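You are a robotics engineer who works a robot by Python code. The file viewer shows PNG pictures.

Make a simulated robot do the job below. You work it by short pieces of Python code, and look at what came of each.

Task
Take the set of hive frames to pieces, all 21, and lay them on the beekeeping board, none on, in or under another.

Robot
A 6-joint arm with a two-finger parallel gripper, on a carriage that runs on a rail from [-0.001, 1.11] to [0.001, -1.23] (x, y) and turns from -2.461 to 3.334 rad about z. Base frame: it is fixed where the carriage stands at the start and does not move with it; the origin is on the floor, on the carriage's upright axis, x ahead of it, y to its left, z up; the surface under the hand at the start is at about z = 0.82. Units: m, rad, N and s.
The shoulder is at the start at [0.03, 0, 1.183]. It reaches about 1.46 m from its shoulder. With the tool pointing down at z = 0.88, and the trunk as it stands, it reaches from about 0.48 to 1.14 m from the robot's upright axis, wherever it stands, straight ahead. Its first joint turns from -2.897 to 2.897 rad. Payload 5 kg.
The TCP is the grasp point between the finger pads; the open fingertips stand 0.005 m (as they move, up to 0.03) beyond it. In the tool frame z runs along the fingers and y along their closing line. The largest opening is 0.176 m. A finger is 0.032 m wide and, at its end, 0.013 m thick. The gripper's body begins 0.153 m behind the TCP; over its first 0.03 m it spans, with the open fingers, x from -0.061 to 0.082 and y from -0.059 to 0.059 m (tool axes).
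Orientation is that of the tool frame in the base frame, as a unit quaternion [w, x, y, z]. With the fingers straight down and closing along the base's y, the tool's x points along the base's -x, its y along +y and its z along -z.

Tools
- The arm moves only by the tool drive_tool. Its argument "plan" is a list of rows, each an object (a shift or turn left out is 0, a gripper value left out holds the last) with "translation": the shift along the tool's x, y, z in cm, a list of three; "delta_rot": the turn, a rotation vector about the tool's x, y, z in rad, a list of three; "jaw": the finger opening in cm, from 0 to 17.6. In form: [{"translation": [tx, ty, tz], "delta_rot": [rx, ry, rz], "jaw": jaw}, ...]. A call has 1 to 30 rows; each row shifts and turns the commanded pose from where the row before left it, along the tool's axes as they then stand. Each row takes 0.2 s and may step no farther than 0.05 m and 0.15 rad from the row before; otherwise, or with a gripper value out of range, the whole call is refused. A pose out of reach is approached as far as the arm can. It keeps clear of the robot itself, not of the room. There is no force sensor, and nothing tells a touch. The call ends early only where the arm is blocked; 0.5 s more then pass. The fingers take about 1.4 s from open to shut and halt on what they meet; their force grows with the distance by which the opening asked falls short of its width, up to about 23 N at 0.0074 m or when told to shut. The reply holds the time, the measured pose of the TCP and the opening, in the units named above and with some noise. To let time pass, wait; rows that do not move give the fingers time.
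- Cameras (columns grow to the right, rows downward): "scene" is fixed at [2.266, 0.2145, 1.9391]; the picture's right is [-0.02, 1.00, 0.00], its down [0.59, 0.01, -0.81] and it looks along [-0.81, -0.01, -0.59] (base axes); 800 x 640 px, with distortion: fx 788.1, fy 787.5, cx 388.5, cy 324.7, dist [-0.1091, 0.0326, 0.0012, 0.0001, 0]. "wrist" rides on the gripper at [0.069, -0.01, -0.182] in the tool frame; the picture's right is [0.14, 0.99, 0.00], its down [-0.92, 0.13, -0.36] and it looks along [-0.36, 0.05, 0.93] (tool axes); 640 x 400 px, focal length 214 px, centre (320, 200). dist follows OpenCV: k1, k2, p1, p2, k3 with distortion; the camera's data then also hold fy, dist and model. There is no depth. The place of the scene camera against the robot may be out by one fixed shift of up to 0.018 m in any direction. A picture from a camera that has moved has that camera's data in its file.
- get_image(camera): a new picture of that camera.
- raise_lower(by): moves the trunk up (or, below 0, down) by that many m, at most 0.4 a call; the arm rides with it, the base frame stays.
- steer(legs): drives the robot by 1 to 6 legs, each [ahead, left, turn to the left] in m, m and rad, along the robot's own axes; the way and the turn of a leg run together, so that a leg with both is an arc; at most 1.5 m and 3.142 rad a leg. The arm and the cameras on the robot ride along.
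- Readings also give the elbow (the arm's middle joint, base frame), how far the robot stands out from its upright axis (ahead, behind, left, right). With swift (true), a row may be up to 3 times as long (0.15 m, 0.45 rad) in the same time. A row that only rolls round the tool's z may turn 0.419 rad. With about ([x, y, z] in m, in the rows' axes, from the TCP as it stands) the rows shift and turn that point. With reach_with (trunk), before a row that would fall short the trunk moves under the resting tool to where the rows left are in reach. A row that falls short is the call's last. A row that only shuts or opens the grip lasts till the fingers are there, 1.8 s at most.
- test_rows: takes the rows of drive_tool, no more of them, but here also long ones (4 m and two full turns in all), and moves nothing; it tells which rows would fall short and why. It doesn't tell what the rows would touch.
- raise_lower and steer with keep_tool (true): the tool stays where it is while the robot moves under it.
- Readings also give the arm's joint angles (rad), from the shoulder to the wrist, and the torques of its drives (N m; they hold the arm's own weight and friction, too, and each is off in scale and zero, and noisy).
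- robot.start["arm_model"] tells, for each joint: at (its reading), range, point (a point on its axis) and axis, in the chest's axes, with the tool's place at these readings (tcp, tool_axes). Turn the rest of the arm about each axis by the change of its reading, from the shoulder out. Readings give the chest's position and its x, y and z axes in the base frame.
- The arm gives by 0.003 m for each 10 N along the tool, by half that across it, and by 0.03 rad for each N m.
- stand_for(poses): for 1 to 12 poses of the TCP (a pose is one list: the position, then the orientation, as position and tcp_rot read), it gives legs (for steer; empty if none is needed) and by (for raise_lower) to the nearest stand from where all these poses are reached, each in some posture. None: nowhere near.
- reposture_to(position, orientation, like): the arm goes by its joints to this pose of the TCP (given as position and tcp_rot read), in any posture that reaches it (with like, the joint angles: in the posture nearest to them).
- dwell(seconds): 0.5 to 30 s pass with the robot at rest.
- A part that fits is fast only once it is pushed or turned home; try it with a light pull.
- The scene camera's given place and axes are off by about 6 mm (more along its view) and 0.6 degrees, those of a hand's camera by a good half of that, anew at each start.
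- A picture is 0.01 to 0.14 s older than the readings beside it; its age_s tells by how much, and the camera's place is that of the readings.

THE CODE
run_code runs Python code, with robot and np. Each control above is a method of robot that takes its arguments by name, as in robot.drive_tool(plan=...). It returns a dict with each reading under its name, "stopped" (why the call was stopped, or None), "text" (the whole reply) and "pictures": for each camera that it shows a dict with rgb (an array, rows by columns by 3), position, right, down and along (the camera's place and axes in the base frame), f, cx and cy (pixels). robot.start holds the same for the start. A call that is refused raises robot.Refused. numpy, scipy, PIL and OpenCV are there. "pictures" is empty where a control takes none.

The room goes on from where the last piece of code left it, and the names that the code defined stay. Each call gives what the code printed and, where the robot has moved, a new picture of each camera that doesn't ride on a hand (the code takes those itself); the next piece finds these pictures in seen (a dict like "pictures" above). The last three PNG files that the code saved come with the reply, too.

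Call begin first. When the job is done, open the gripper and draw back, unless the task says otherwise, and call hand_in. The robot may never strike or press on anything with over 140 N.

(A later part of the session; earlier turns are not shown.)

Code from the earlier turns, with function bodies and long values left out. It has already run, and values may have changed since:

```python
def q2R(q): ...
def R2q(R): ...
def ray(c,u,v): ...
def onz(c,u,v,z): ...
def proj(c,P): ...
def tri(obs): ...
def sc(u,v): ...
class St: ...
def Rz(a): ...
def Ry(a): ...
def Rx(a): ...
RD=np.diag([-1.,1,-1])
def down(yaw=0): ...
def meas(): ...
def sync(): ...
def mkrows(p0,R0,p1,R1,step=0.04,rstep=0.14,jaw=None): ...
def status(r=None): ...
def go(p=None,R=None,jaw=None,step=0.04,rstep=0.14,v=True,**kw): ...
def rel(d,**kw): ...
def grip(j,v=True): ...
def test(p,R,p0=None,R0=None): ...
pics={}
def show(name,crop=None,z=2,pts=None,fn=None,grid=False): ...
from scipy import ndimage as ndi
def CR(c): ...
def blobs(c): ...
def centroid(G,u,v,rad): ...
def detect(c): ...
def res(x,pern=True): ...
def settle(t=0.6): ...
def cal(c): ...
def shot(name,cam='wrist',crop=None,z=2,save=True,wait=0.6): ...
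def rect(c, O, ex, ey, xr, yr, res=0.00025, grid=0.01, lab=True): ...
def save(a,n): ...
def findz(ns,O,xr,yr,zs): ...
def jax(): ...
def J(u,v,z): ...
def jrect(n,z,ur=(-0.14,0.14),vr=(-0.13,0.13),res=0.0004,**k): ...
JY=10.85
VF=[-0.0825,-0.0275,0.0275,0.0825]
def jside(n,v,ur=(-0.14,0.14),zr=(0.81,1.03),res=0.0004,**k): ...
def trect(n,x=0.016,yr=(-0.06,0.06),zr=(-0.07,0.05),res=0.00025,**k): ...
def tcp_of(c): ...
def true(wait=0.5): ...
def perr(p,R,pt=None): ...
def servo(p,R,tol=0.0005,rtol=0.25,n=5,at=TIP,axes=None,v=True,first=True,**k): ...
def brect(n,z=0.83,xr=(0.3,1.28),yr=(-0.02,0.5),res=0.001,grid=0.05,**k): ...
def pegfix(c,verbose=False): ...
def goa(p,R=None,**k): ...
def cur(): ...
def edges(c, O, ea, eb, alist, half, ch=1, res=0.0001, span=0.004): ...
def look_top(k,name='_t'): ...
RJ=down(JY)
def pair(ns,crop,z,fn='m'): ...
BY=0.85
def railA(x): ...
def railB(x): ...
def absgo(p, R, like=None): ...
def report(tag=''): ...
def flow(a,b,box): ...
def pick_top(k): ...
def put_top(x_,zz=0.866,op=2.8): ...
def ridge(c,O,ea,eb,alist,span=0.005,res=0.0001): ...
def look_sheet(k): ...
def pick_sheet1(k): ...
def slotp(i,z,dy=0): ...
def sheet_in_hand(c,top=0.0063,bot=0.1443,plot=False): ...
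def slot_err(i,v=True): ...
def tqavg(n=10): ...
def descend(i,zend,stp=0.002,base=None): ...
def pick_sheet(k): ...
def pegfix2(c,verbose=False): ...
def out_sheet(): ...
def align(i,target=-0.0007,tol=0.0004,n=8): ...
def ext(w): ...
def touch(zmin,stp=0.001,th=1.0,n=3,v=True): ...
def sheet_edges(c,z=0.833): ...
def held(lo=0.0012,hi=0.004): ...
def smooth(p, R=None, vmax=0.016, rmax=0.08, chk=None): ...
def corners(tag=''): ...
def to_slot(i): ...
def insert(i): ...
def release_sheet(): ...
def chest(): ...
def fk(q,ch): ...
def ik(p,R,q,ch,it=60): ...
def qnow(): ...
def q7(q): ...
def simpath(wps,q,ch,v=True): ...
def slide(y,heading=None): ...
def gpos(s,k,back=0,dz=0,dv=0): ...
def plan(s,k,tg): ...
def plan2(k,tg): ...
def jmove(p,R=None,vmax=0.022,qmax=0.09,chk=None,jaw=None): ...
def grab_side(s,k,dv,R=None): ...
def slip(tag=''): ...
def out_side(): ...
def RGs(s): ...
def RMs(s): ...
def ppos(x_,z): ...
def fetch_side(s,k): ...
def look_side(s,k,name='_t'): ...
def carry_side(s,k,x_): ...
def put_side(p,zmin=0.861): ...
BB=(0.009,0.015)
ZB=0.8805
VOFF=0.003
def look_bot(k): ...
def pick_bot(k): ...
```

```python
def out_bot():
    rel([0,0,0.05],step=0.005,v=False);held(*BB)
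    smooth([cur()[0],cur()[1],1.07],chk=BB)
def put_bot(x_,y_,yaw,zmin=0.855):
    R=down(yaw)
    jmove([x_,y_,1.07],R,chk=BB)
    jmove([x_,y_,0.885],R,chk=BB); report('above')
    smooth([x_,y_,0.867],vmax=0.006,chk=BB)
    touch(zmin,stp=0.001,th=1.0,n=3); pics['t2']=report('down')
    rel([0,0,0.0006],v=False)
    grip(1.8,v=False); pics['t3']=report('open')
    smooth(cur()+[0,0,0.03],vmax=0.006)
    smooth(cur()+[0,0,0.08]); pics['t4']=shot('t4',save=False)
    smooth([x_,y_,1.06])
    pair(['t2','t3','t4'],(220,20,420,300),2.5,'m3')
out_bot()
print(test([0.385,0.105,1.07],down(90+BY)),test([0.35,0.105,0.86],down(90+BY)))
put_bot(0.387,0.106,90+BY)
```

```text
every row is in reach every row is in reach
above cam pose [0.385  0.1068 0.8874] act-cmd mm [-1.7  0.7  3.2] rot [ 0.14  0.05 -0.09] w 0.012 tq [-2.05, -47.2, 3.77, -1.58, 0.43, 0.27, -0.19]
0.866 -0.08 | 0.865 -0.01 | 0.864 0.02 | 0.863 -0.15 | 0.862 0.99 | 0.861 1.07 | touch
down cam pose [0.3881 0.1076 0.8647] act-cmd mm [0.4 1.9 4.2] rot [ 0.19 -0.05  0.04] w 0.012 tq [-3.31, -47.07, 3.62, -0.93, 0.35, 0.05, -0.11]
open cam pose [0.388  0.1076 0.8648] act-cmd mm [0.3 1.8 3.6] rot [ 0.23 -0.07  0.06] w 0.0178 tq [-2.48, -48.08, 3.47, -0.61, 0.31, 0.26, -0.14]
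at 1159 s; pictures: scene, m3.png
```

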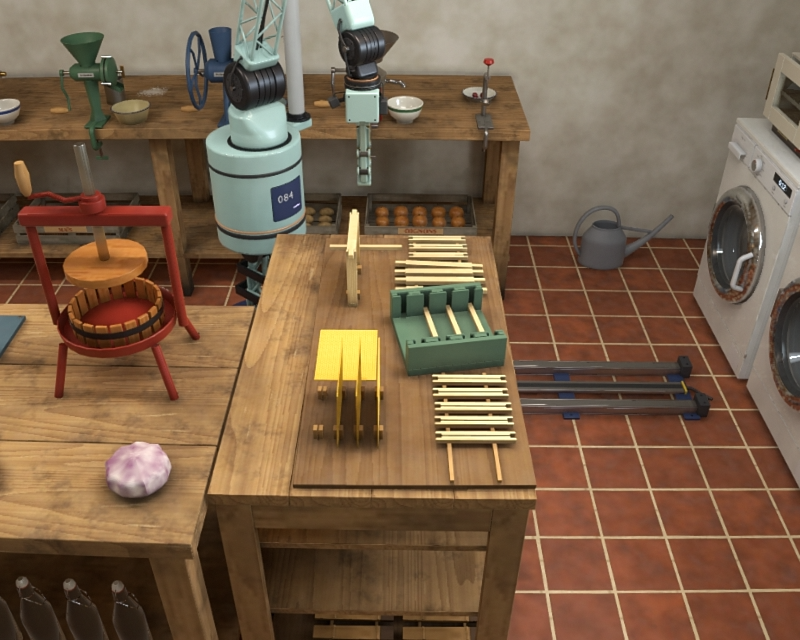

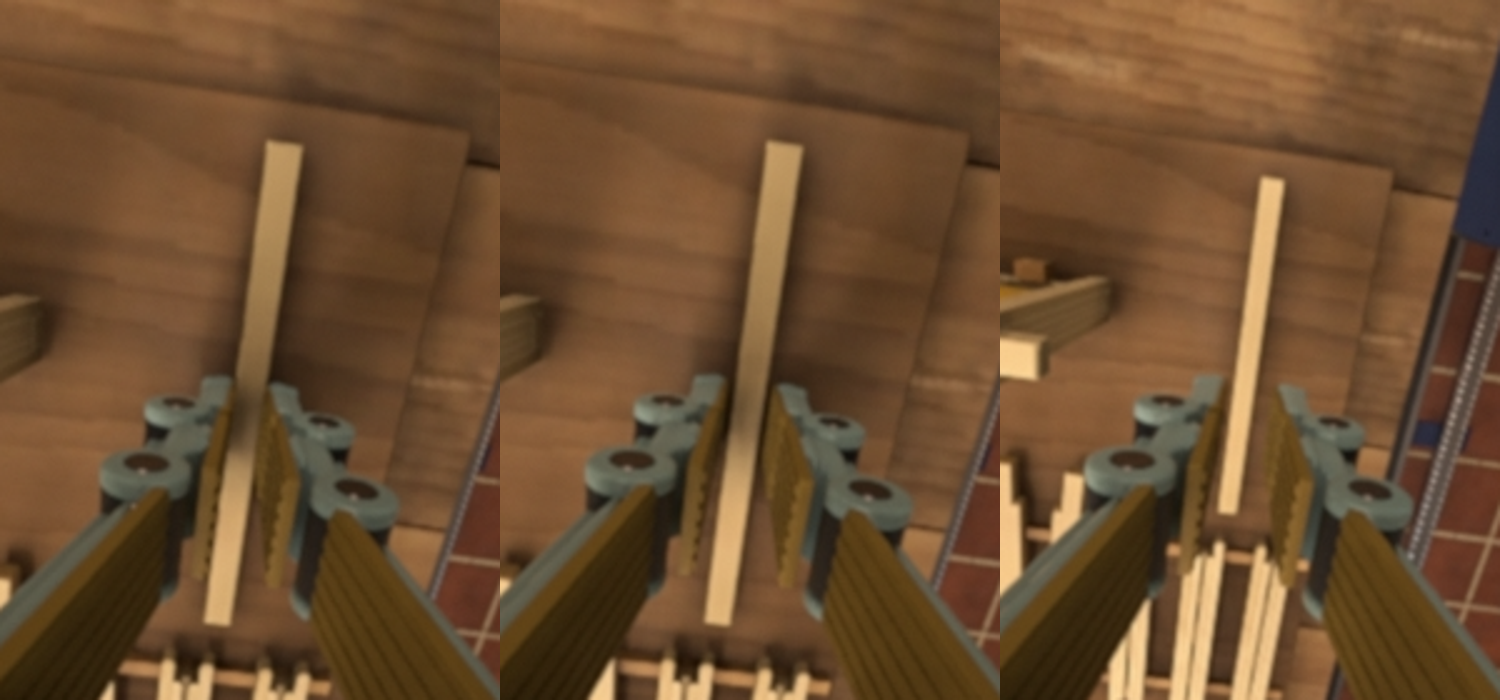

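```python
BIAS=np.array([0,0.0003,0.0028]); VOFF=0.0003; ZB=0.881
pick_bot(1); out_bot()
put_bot(0.351,0.106,90+BY)
```

```text
bar v [1.   0.9  0.85 0.65 0.65] w [12.2 12.2 12.3 12.7 12.3] dv 0.38 dyaw 0.17 tip z 0.8847
bar v [1.1  1.   1.   1.05 1.  ] w [12.  12.  12.2 12.3 12.2] dv 0.44 dyaw 0.26 tip z 0.8565
gripped cam pose [0.8109 0.2843 0.8815] act-cmd mm [-0.4  0.8  3.4] rot [-0.02  0.02 -0.38] w 0.012 tq [-1.99, -74.48, 3.48, -15.75, 0.26, 0.24, -0.14]
lifted cam pose [0.8115 0.2829 0.9011] act-cmd mm [ 0.6 -0.3  3. ] rot [-0.03  0.04 -0.47] w 0.012 tq [-2.42, -73.93, 3.67, -16.24, 0.36, 0.23, -0.15]
above cam pose [0.3514 0.1073 0.8853] act-cmd mm [0.5 1.4 3.1] rot [ 0.24  0.05 -0.08] w 0.012 tq [-2.76, -45.76, 3.51, -0.68, 0.45, 0.34, -0.12]
0.866 -0.25 | 0.865 -0.08 | 0.864 -0.26 | 0.863 -0.17 | 0.862 -0.23 | 0.861 -0.16 | 0.86 1.03 | touch
down cam pose [0.3516 0.1072 0.8611] act-cmd mm [0.  1.3 4.1] rot [-0.02 -0.15 -0.13] w 0.012 tq [-2.45, -45.43, 3.7, 1.25, 0.48, 0.35, -0.2]
open cam pose [0.3513 0.106  0.8599] act-cmd mm [-0.4  0.8  2.2] rot [-0.   -0.08 -0.19] w 0.0179 tq [-2.32, -47.2, 3.49, 0.74, 0.36, 0.28, -0.17]
at 1210 s; pictures: scene, m.png, m3.png
```

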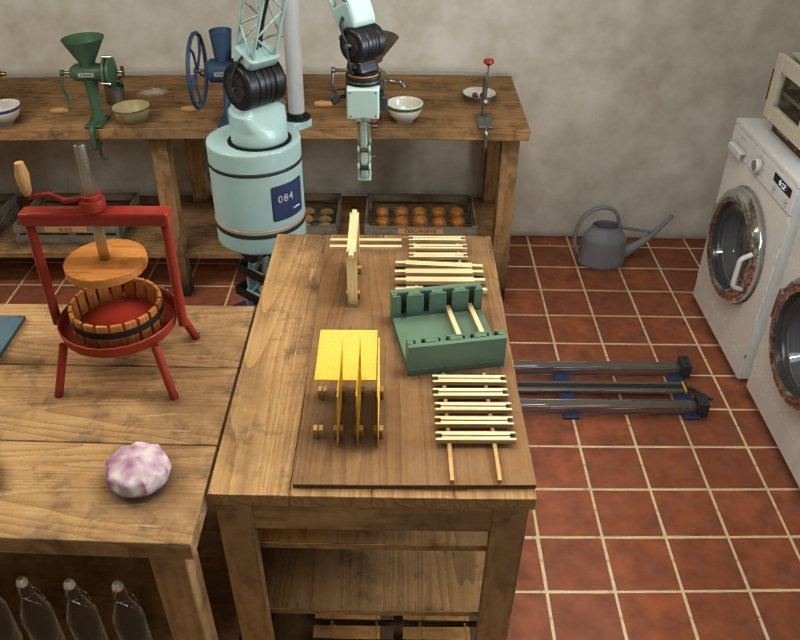

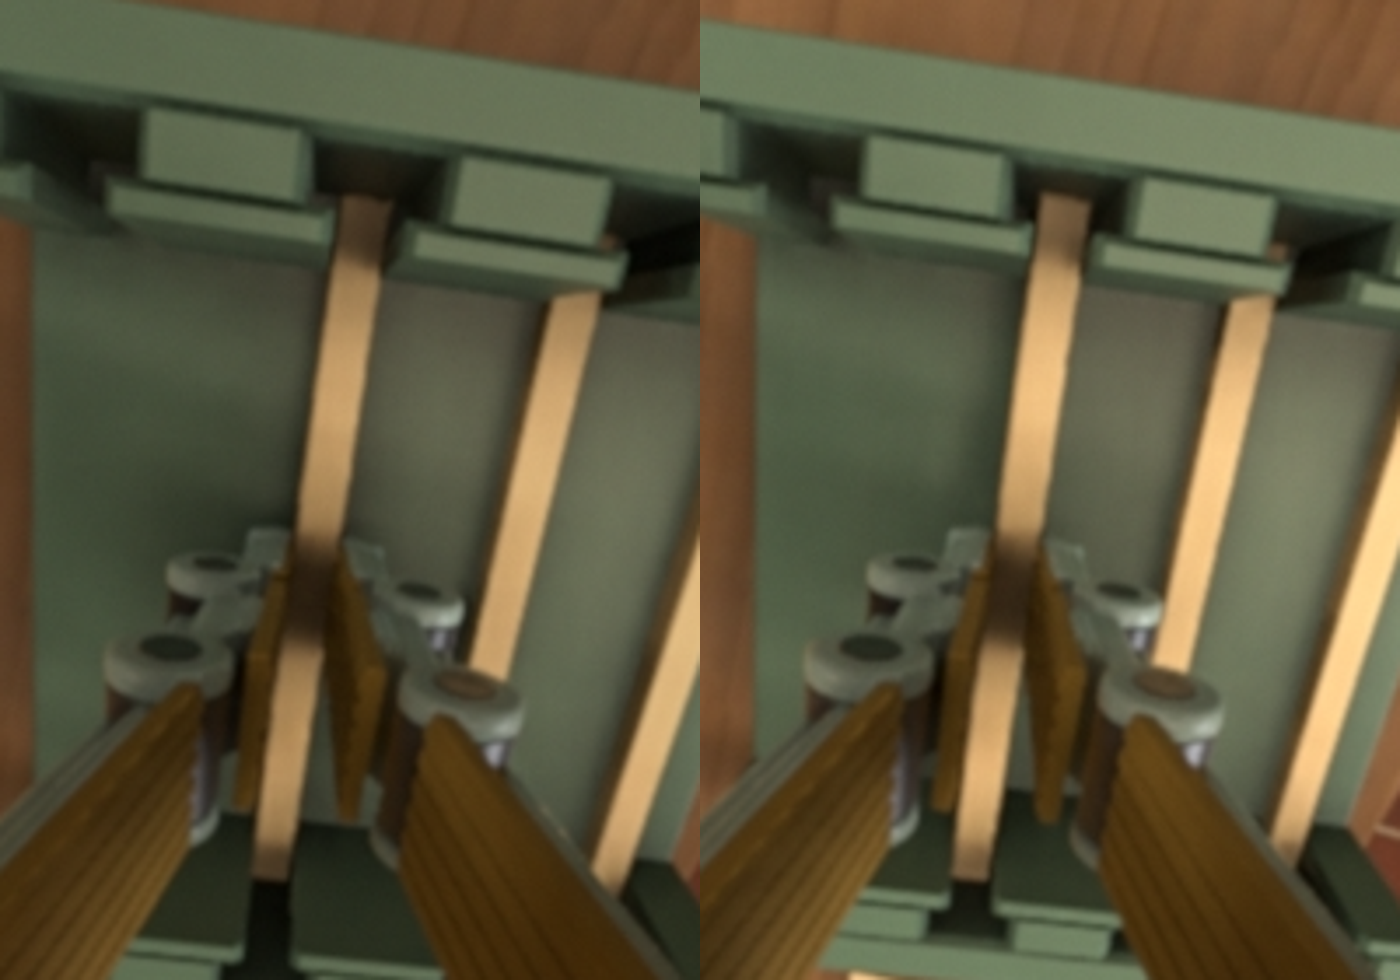

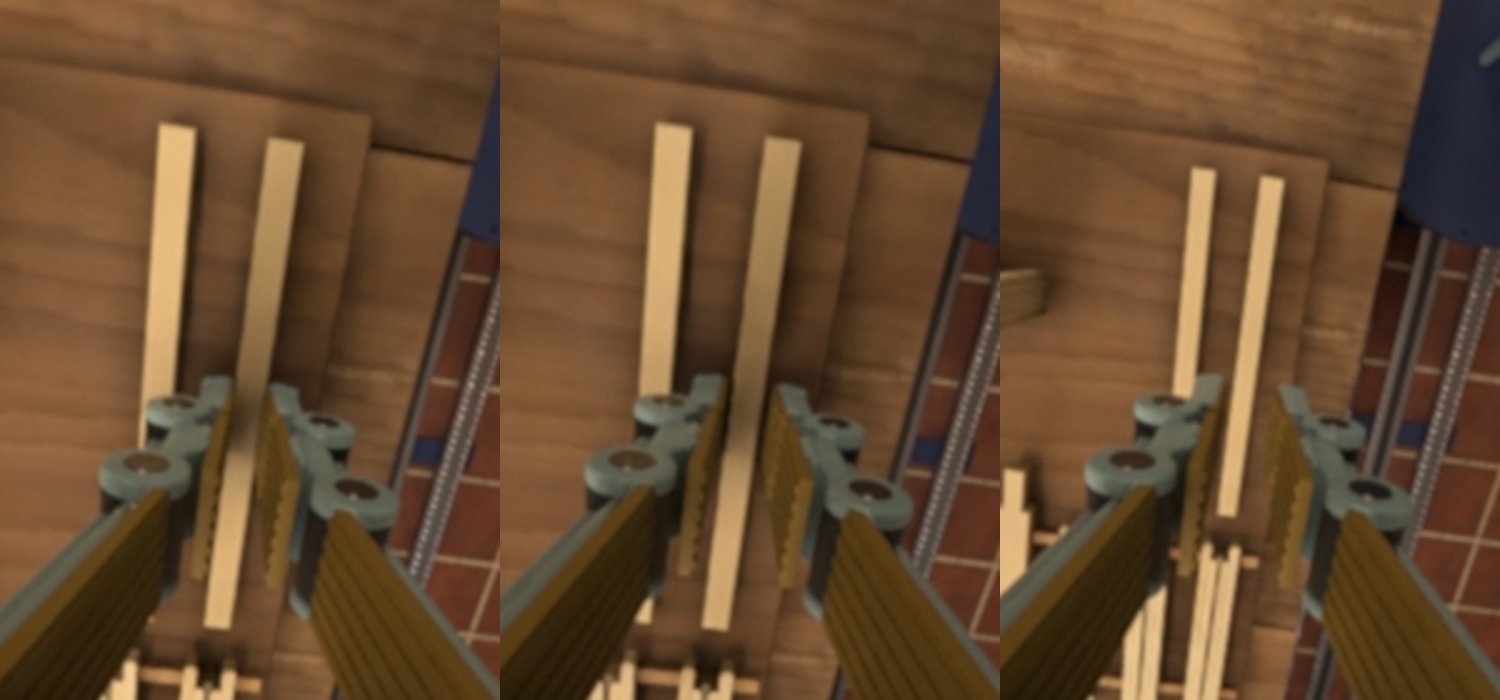

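```python
pick_bot(2); out_bot()
put_bot(0.565,0.154,BY)
```

```text
bar v [0.25 0.1  0.1  0.2  0.15] w [12.1 12.2 12.4 13.  12.5] dv 0.13 dyaw 0.02 tip z 0.8856
bar v [1.45 1.25 1.35 1.5  1.7 ] w [12.1 11.9 12.3 12.8 12.4] dv 0.09 dyaw 0.09 tip z 0.8577
gripped cam pose [0.8021 0.3394 0.8827] act-cmd mm [0.7 1.5 4.6] rot [ 0.14 -0.13  0.02] w 0.0119 tq [-2.13, -75.54, 3.64, -16.54, 0.41, 0.17, -0.09]
lifted cam pose [0.8018 0.3375 0.9025] act-cmd mm [0.8 0.2 4.2] rot [ 0.11 -0.13 -0.05] w 0.0119 tq [-2.32, -75.28, 3.6, -16.74, 0.42, 0.19, -0.14]
above cam pose [0.5657 0.1554 0.8855] act-cmd mm [0.3 1.4 4.1] rot [ 0.18  0.   -0.11] w 0.0119 tq [-2.64, -56.6, 3.89, -7.79, 0.37, 0.3, -0.2]
0.866 0.24 | 0.865 0.0 | 0.864 0.01 | 0.863 -0.06 | 0.862 0.08 | 0.861 1.14 | touch
down cam pose [0.5658 0.1529 0.8614] act-cmd mm [ 0.1 -0.3  3.9] rot [ 0.09 -0.16 -0.13] w 0.0119 tq [-2.48, -55.76, 3.59, -6.29, 0.41, 0.47, -0.16]
open cam pose [0.5658 0.1528 0.8615] act-cmd mm [ 0.1 -0.4  3.3] rot [ 0.08 -0.12 -0.12] w 0.0182 tq [-2.25, -57.42, 3.2, -6.51, 0.42, 0.29, -0.13]
at 1257 s; pictures: scene, m.png, m3.png
```

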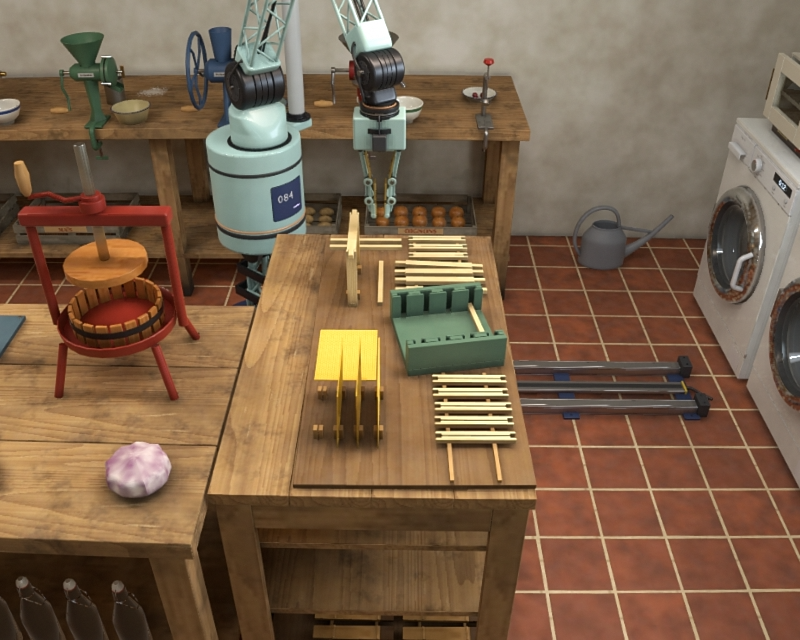

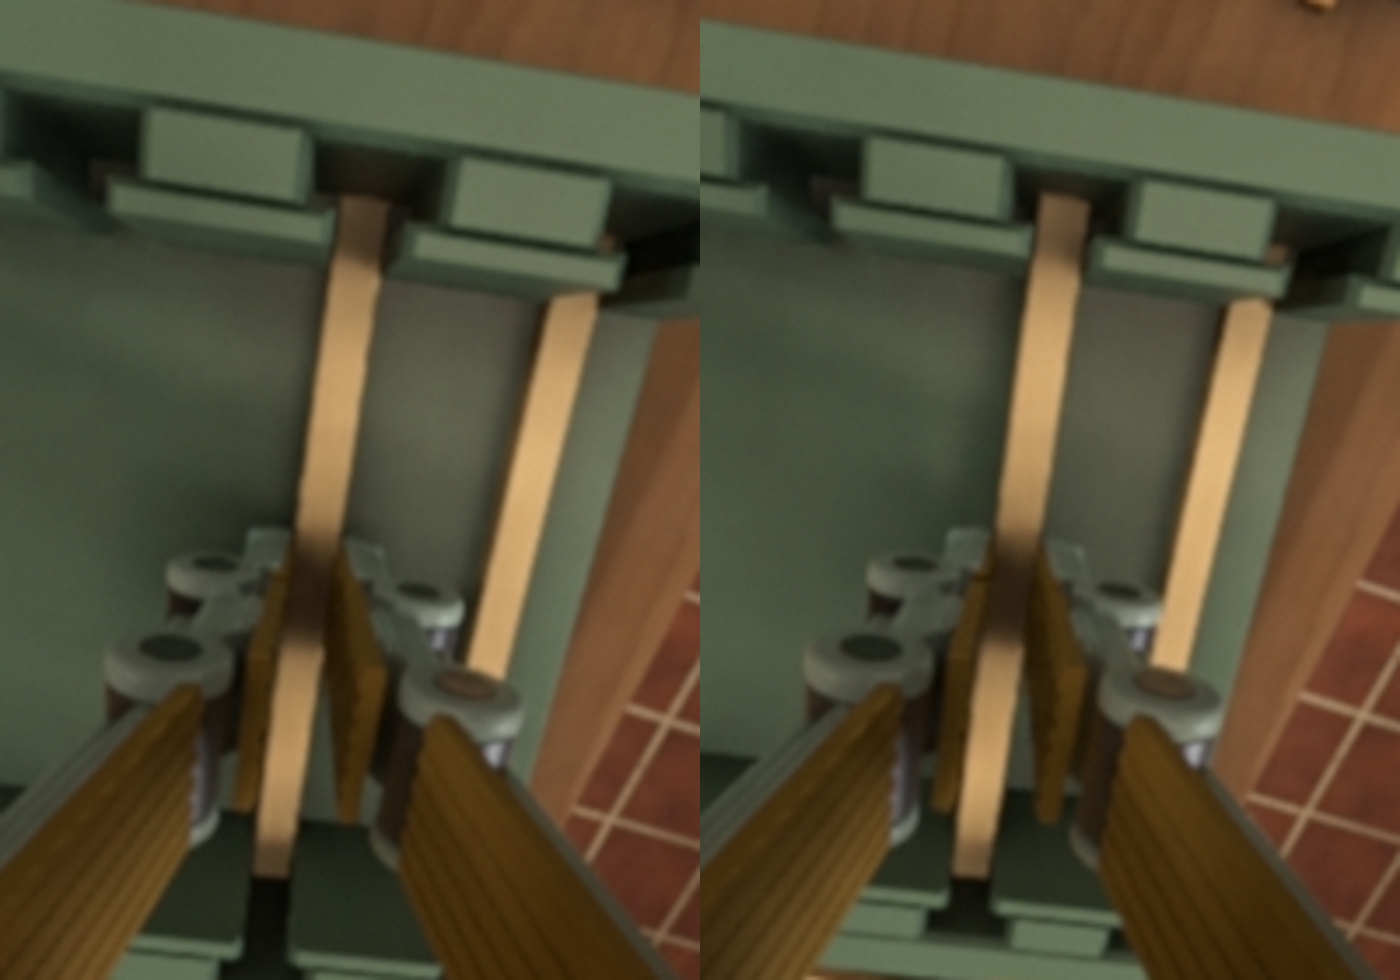

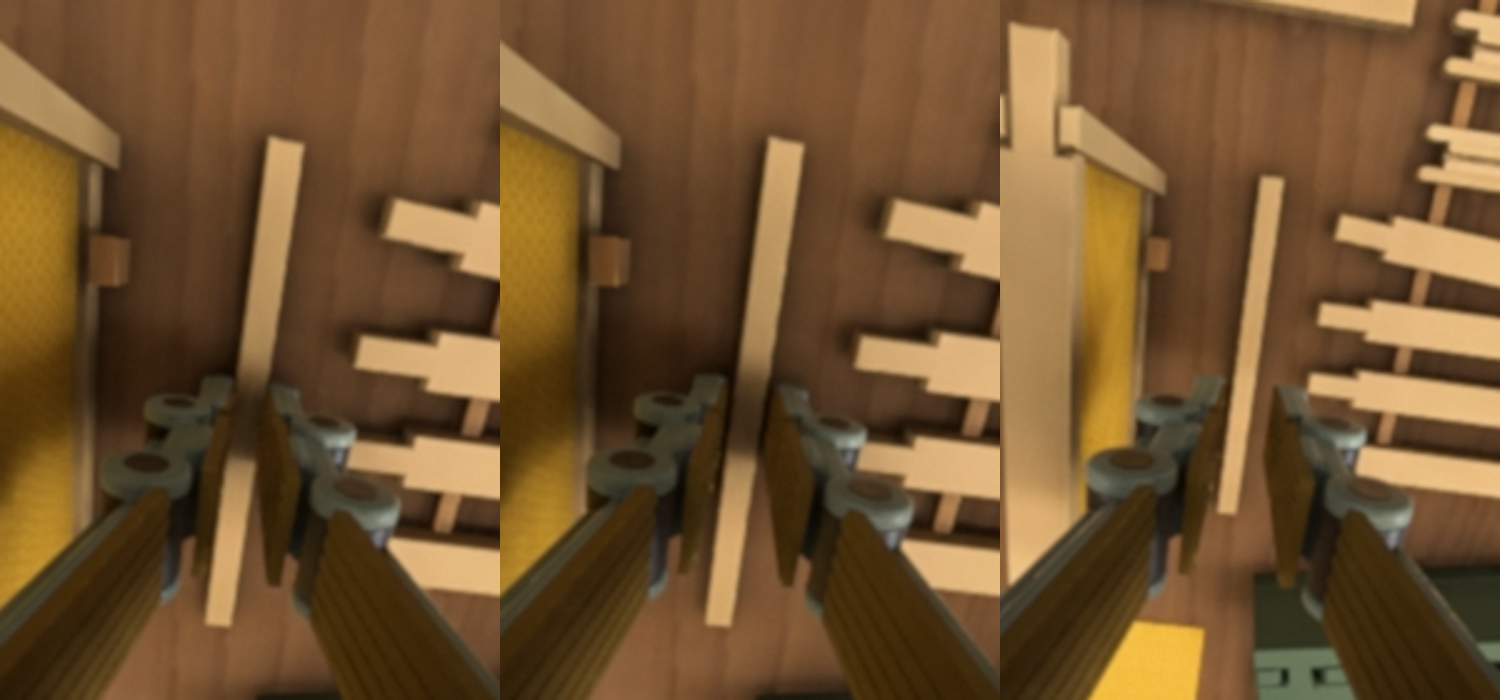

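```python
jmove(J(0,VF[3],1.06),RJ,jaw=2.6)
BIAS=np.array([0,0,0.0008])
slide(0.12)
report()
pick_bot(3); out_bot()
put_bot(1.075,0.233,BY)
```

```text
None [-0.0009, 0.1175, 0.893] [0.7928, 0.3897, 1.0616]
t 1269.7 pos [0.7911 0.3912 1.0577] err mm [ 0.7 -0.   0.5] rot err [ 0.02 -0.23 -0.18] w 0.026 q [0.585, 0.653, 0.0, 1.653, -0.002, 0.833, 0.126] stop None
 cam pose [0.7912 0.3906 1.0567] act-cmd mm [ 0.7 -0.4 -0.1] rot [ 0.   -0.25 -0.14] w 0.026 tq [-2.12, -60.43, 3.81, -16.4, 0.38, 0.28, -0.21]
bar v [-0.2  -0.1  -0.15 -0.45 -0.15] w [12.  12.2 12.3 12.3 12.5] dv 0.97 dyaw 0.14 tip z 0.8841
bar v [0.65 0.6  0.55 0.25 0.4 ] w [11.9 12.2 12.3 12.1 12.8] dv 0.91 dyaw 0.11 tip z 0.8558
bar v [-0.6  -0.7  -0.65 -0.7  -0.55] w [12.  12.  12.1 12.8 12.5] dv 0.06 dyaw 0.24 tip z 0.8563
gripped cam pose [0.7911 0.3917 0.8812] act-cmd mm [ 0.9 -1.5  0.5] rot [-0.02 -0.04 -0.05] w 0.0121 tq [-2.43, -65.68, 3.56, -12.11, 0.35, 0.18, -0.09]
lifted cam pose [0.7913 0.3916 0.8994] act-cmd mm [ 0.8 -1.2 -0.6] rot [-0.07 -0.1  -0.  ] w 0.0121 tq [-2.05, -64.19, 3.67, -12.5, 0.41, 0.43, -0.15]
above cam pose [1.0763 0.2327 0.8842] act-cmd mm [ 1.1 -0.   0.4] rot [ 0.14 -0.36  0.07] w 0.0121 tq [-2.59, -81.15, 3.72, -19.4, 0.37, 0.34, -0.08]
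0.866 0.22 | 0.865 0.01 | 0.864 0.15 | 0.863 0.07 | 0.862 1.53 | touch
down cam pose [1.0746 0.2318 0.8615] act-cmd mm [-0.2 -0.9  0.8] rot [ 0.12 -0.02  0.09] w 0.0121 tq [-2.57, -79.93, 3.45, -18.12, 0.34, 0.27, -0.1]
open cam pose [1.0774 0.2315 0.8618] act-cmd mm [ 1.8 -1.1  0.4] rot [ 0.1  -0.22  0.08] w 0.0183 tq [-2.7, -81.59, 3.44, -18.94, 0.39, 0.3, -0.17]
at 1313 s; pictures: scene, m.png, m3.png
```

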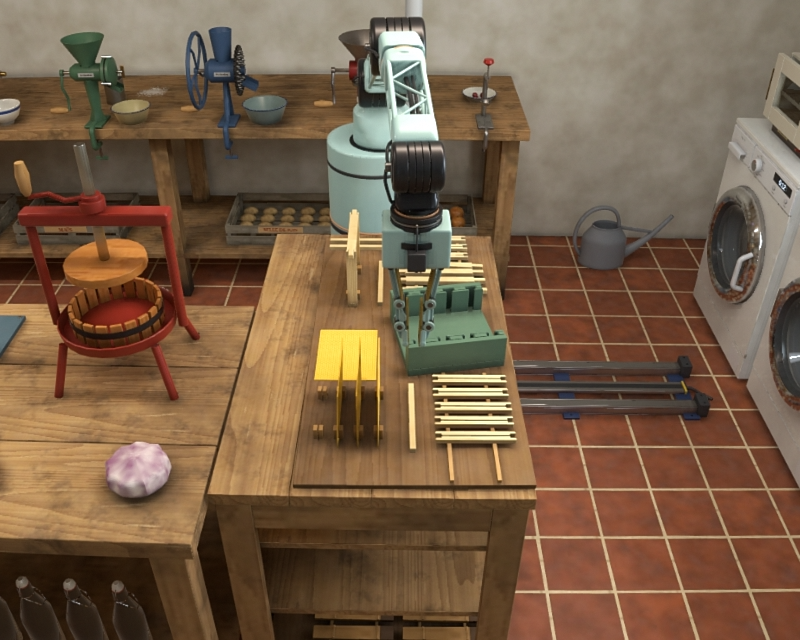

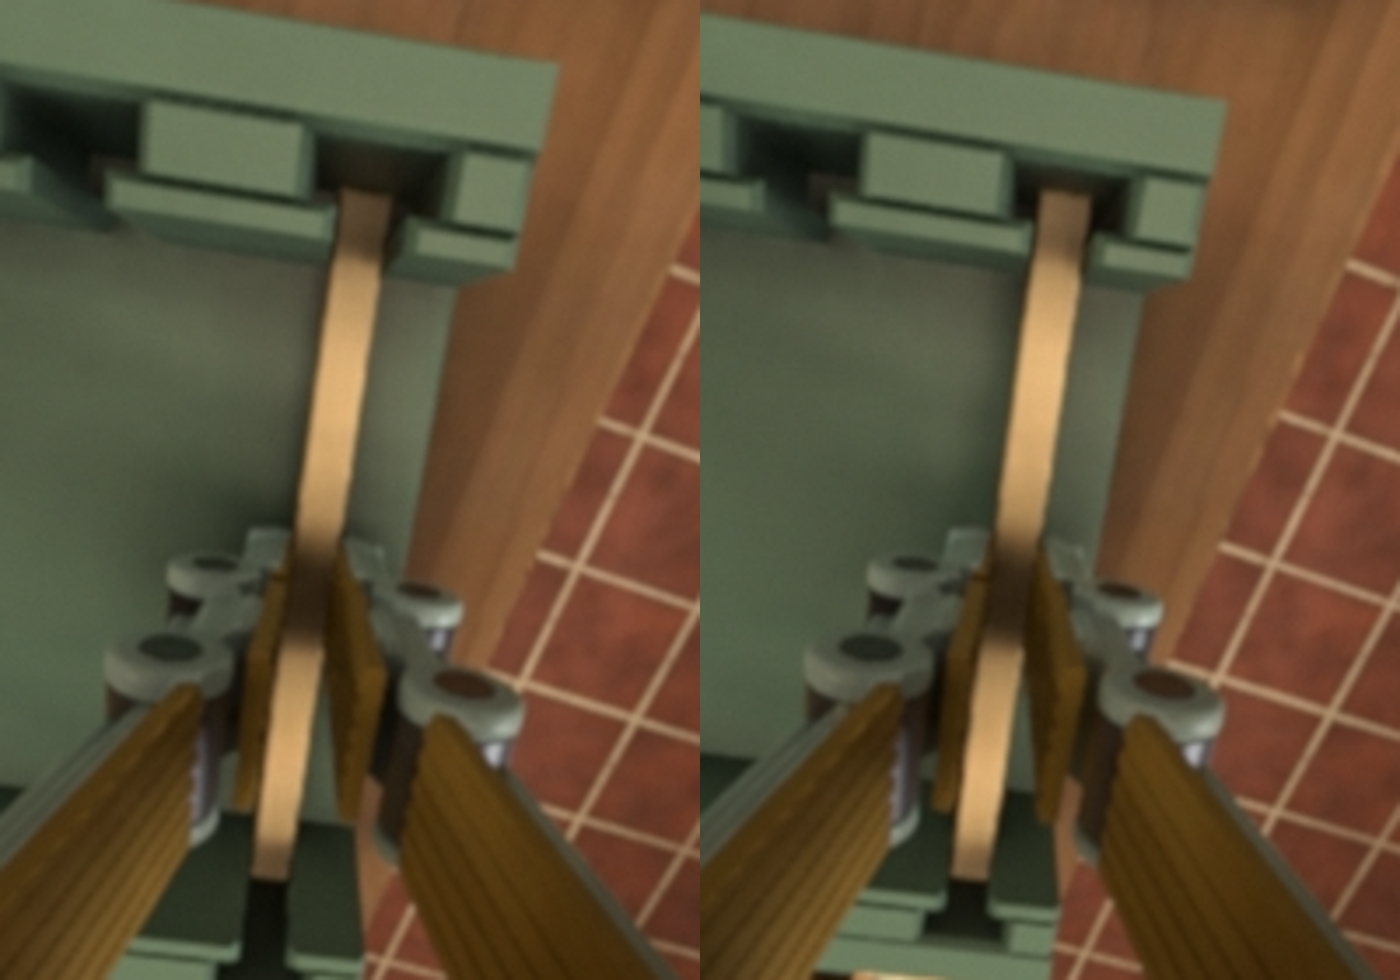

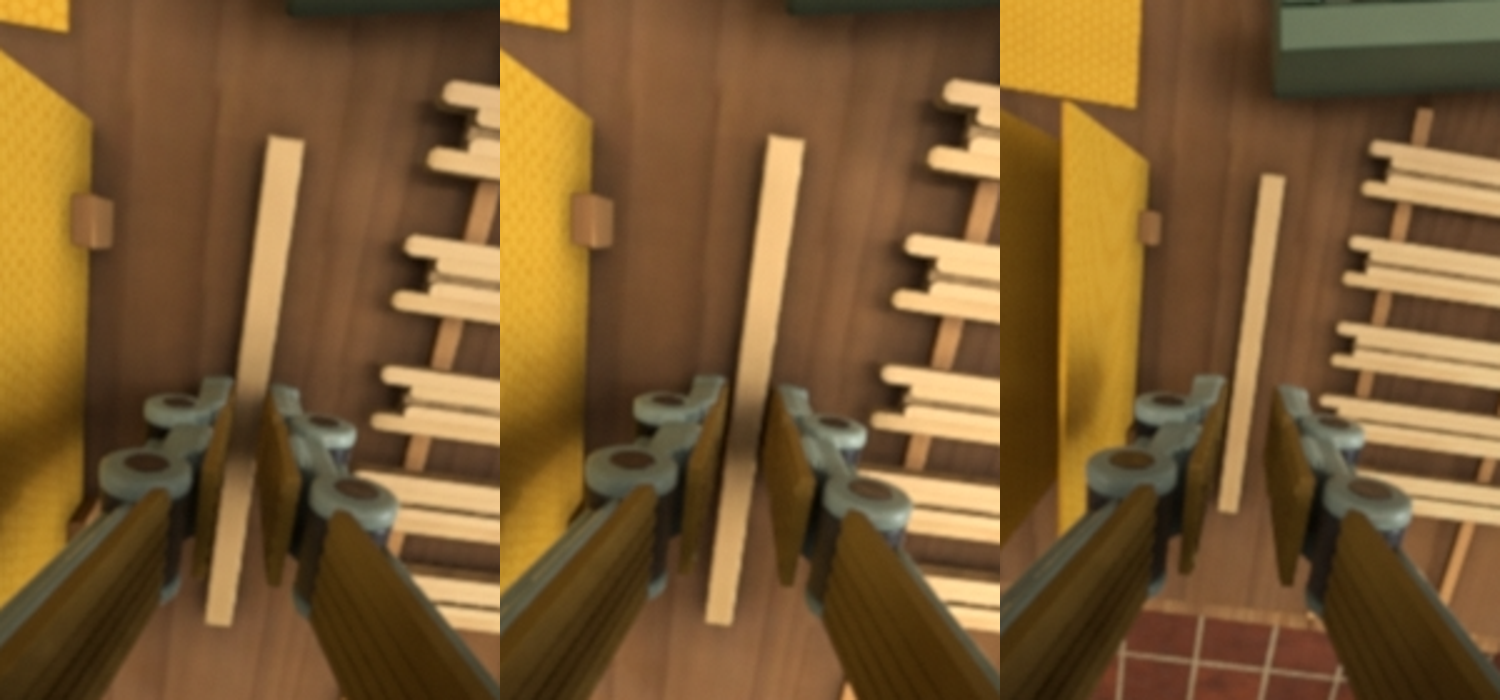

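```python
jmove([1.03,0.22,1.10],RD,jaw=17.6)
shot('z0',crop=(100,0,560,320),z=3)
jmove([0.84,0.22,1.14],RD)
shot('z1',crop=(100,0,560,320),z=3)
jmove([0.56,0.20,1.14],RD)
shot('z2',crop=(100,0,560,320),z=3)
```

```text
at 1323 s; pictures: scene, z0.png, z1.png, z2.png
```

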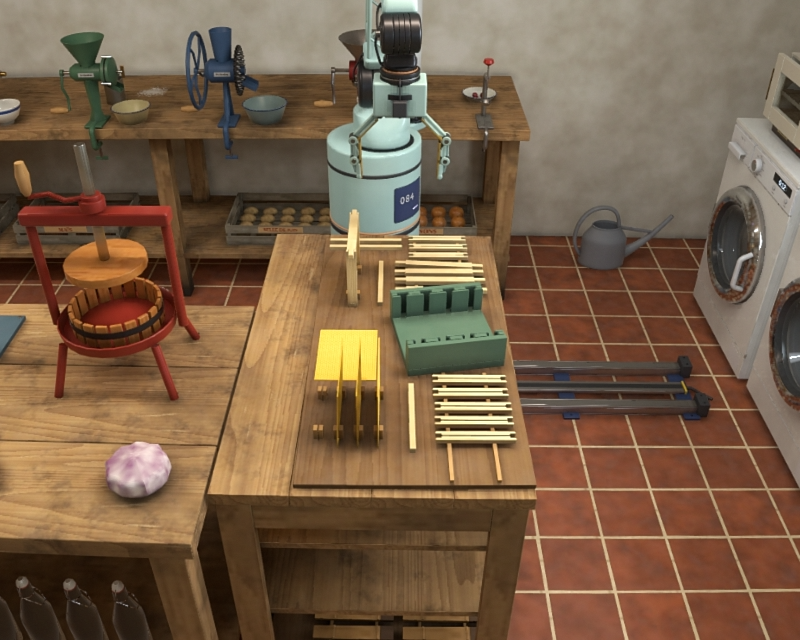

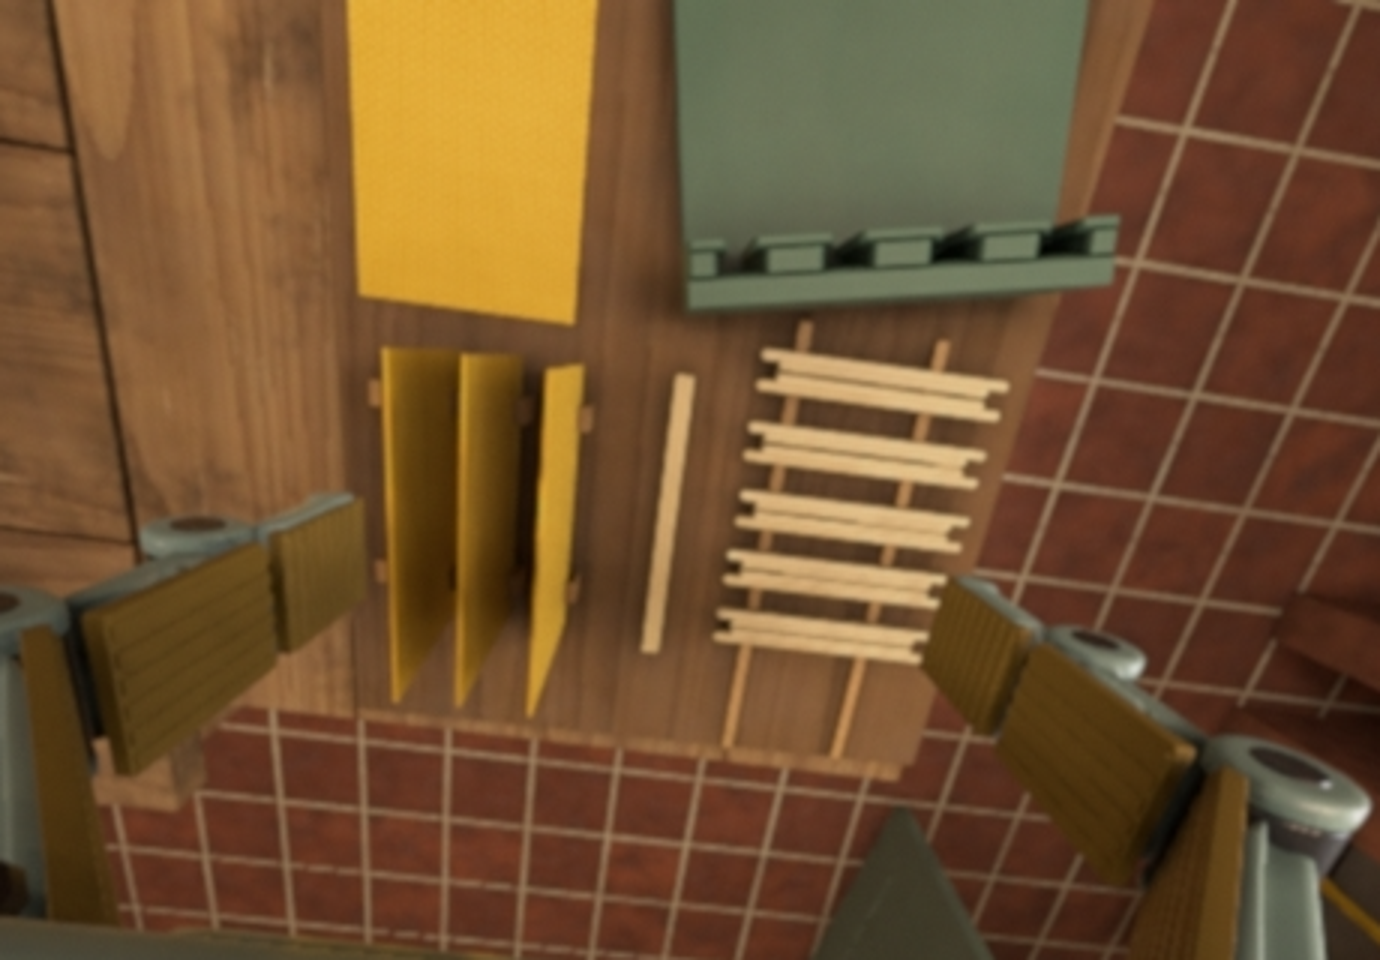

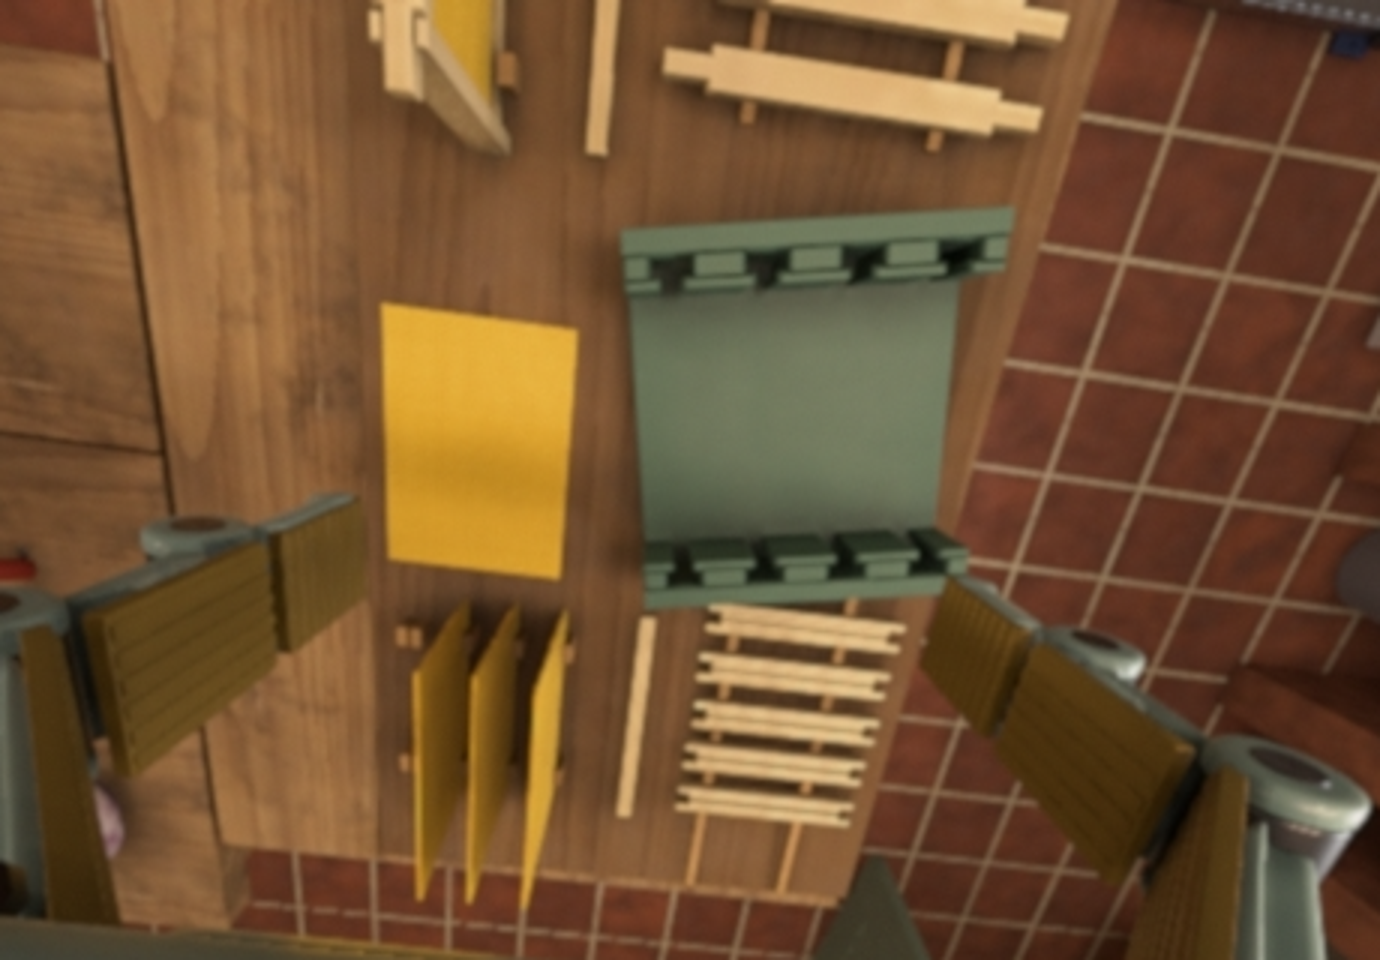

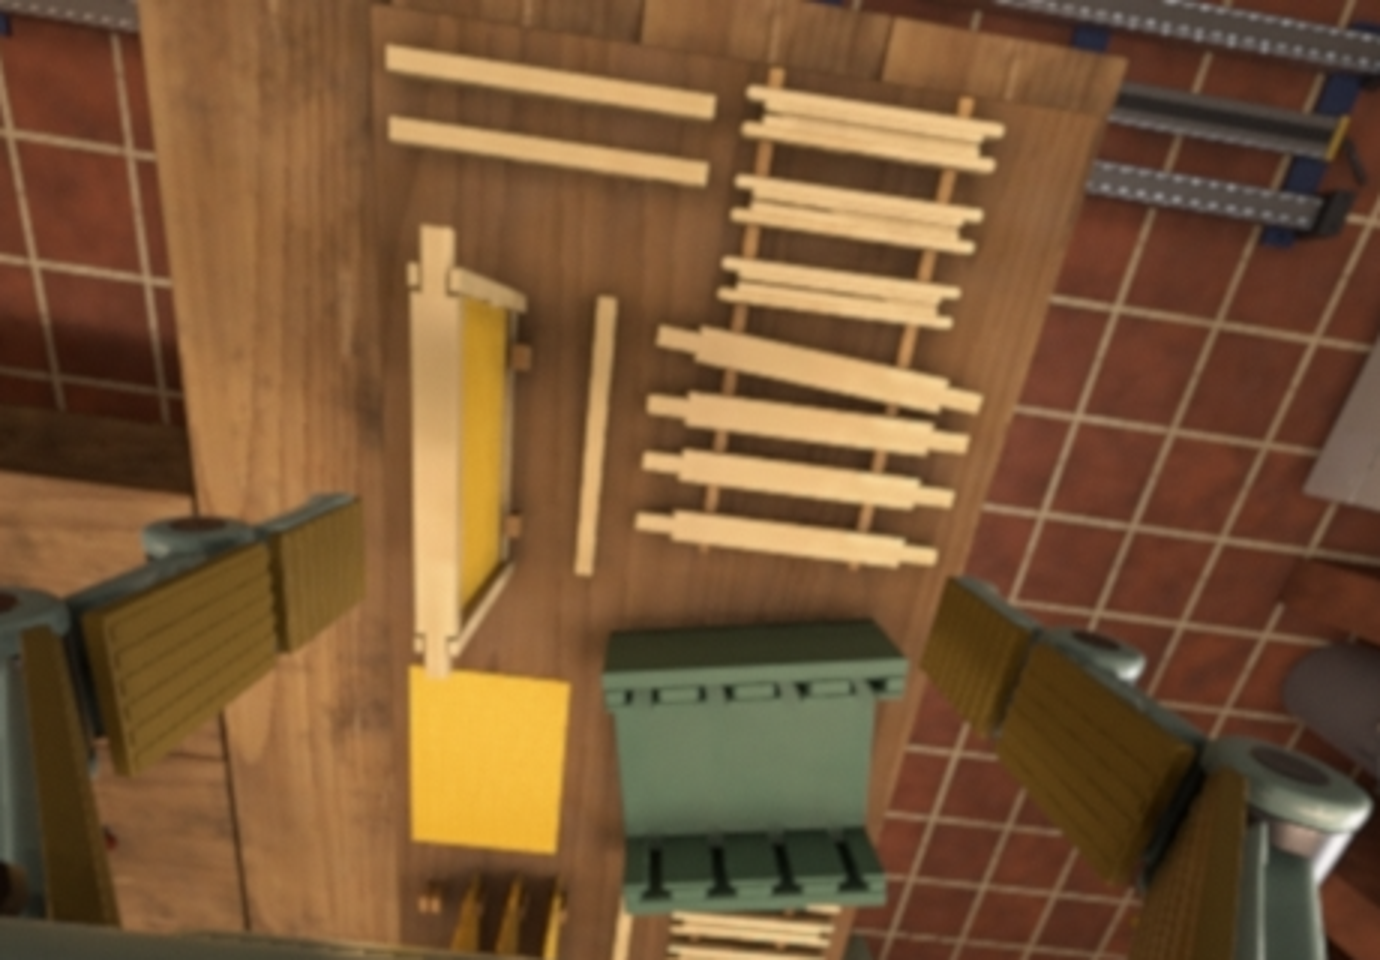

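```python
jmove([0.60,0.15,1.25],RD)
a=shot('y0',cam='scene',save=False)
settle(5)
b=shot('y1',cam='scene',crop=(270,200,550,500),z=4)
d=np.abs(ndi.gaussian_filter(a['rgb'].astype(float).mean(2)-b['rgb'].astype(float).mean(2),1))[225:500,280:545]
print('largest change on the board',d.max());status()
```

```text
largest change on the board 2.8172764980974048
t 1331.6 pos [0.601  0.1498 1.2489] err mm [ 1.  -0.2 -0.3] rot err [0.   0.11 0.  ] w 0.1759 q [0.885, 0.194, 0.0, 1.979, -0.002, 0.97, 0.01] stop None
at 1332 s; pictures: scene, y1.png
```

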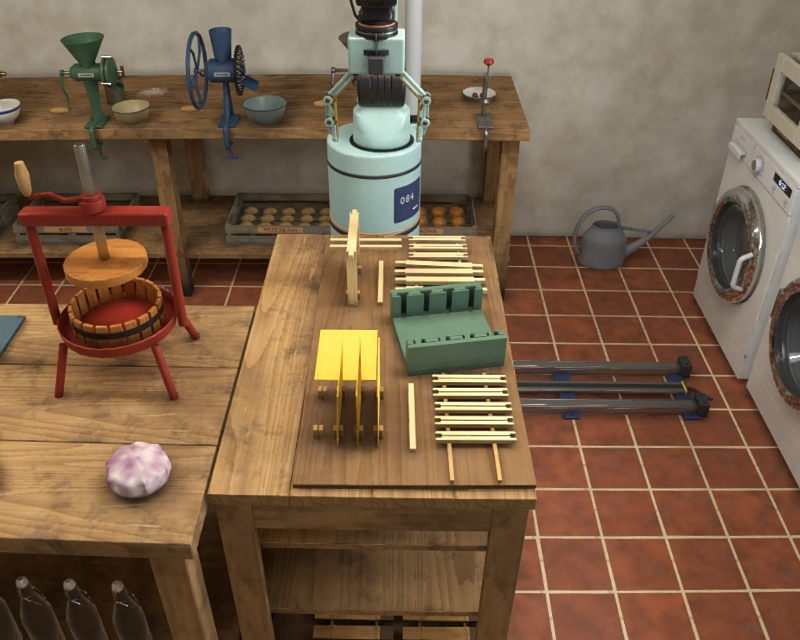

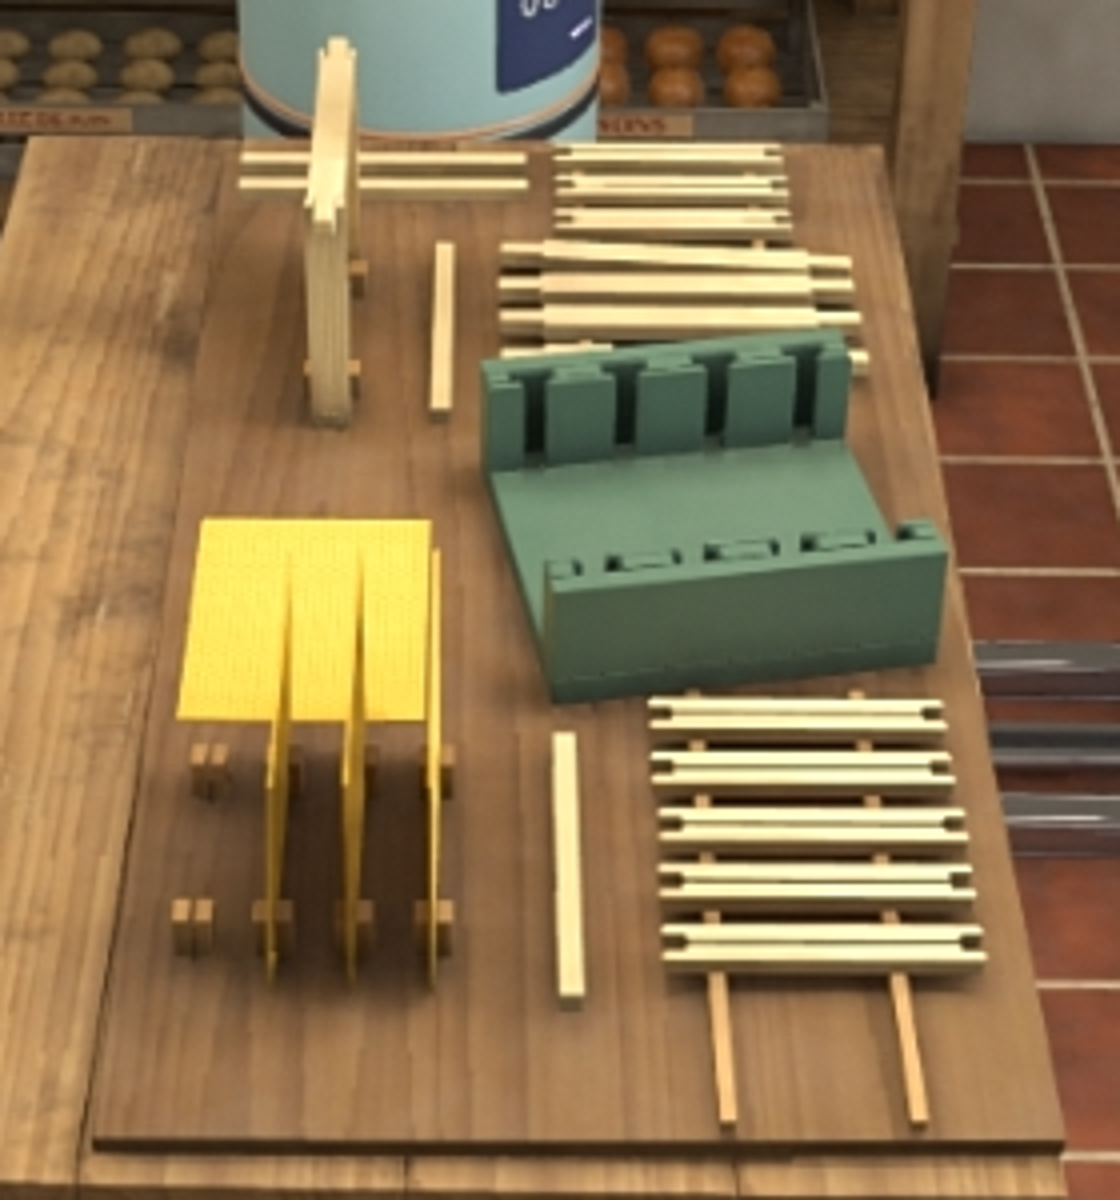

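```python
from PIL import Image
r = robot.get_image(camera="scene")
Image.fromarray(np.asarray(r["pictures"]["scene"]["rgb"]).astype(np.uint8)).resize((1600,1280), Image.LANCZOS).save("final_scene.png")
r2 = robot.get_image(camera="wrist")
Image.fromarray(np.asarray(r2["pictures"]["wrist"]["rgb"]).astype(np.uint8)).resize((1280,800), Image.LANCZOS).save("final_wrist.png")
print(r2["text"])
```

```text
taken
at 1332 s; pictures: final_scene.png, final_wrist.png
```

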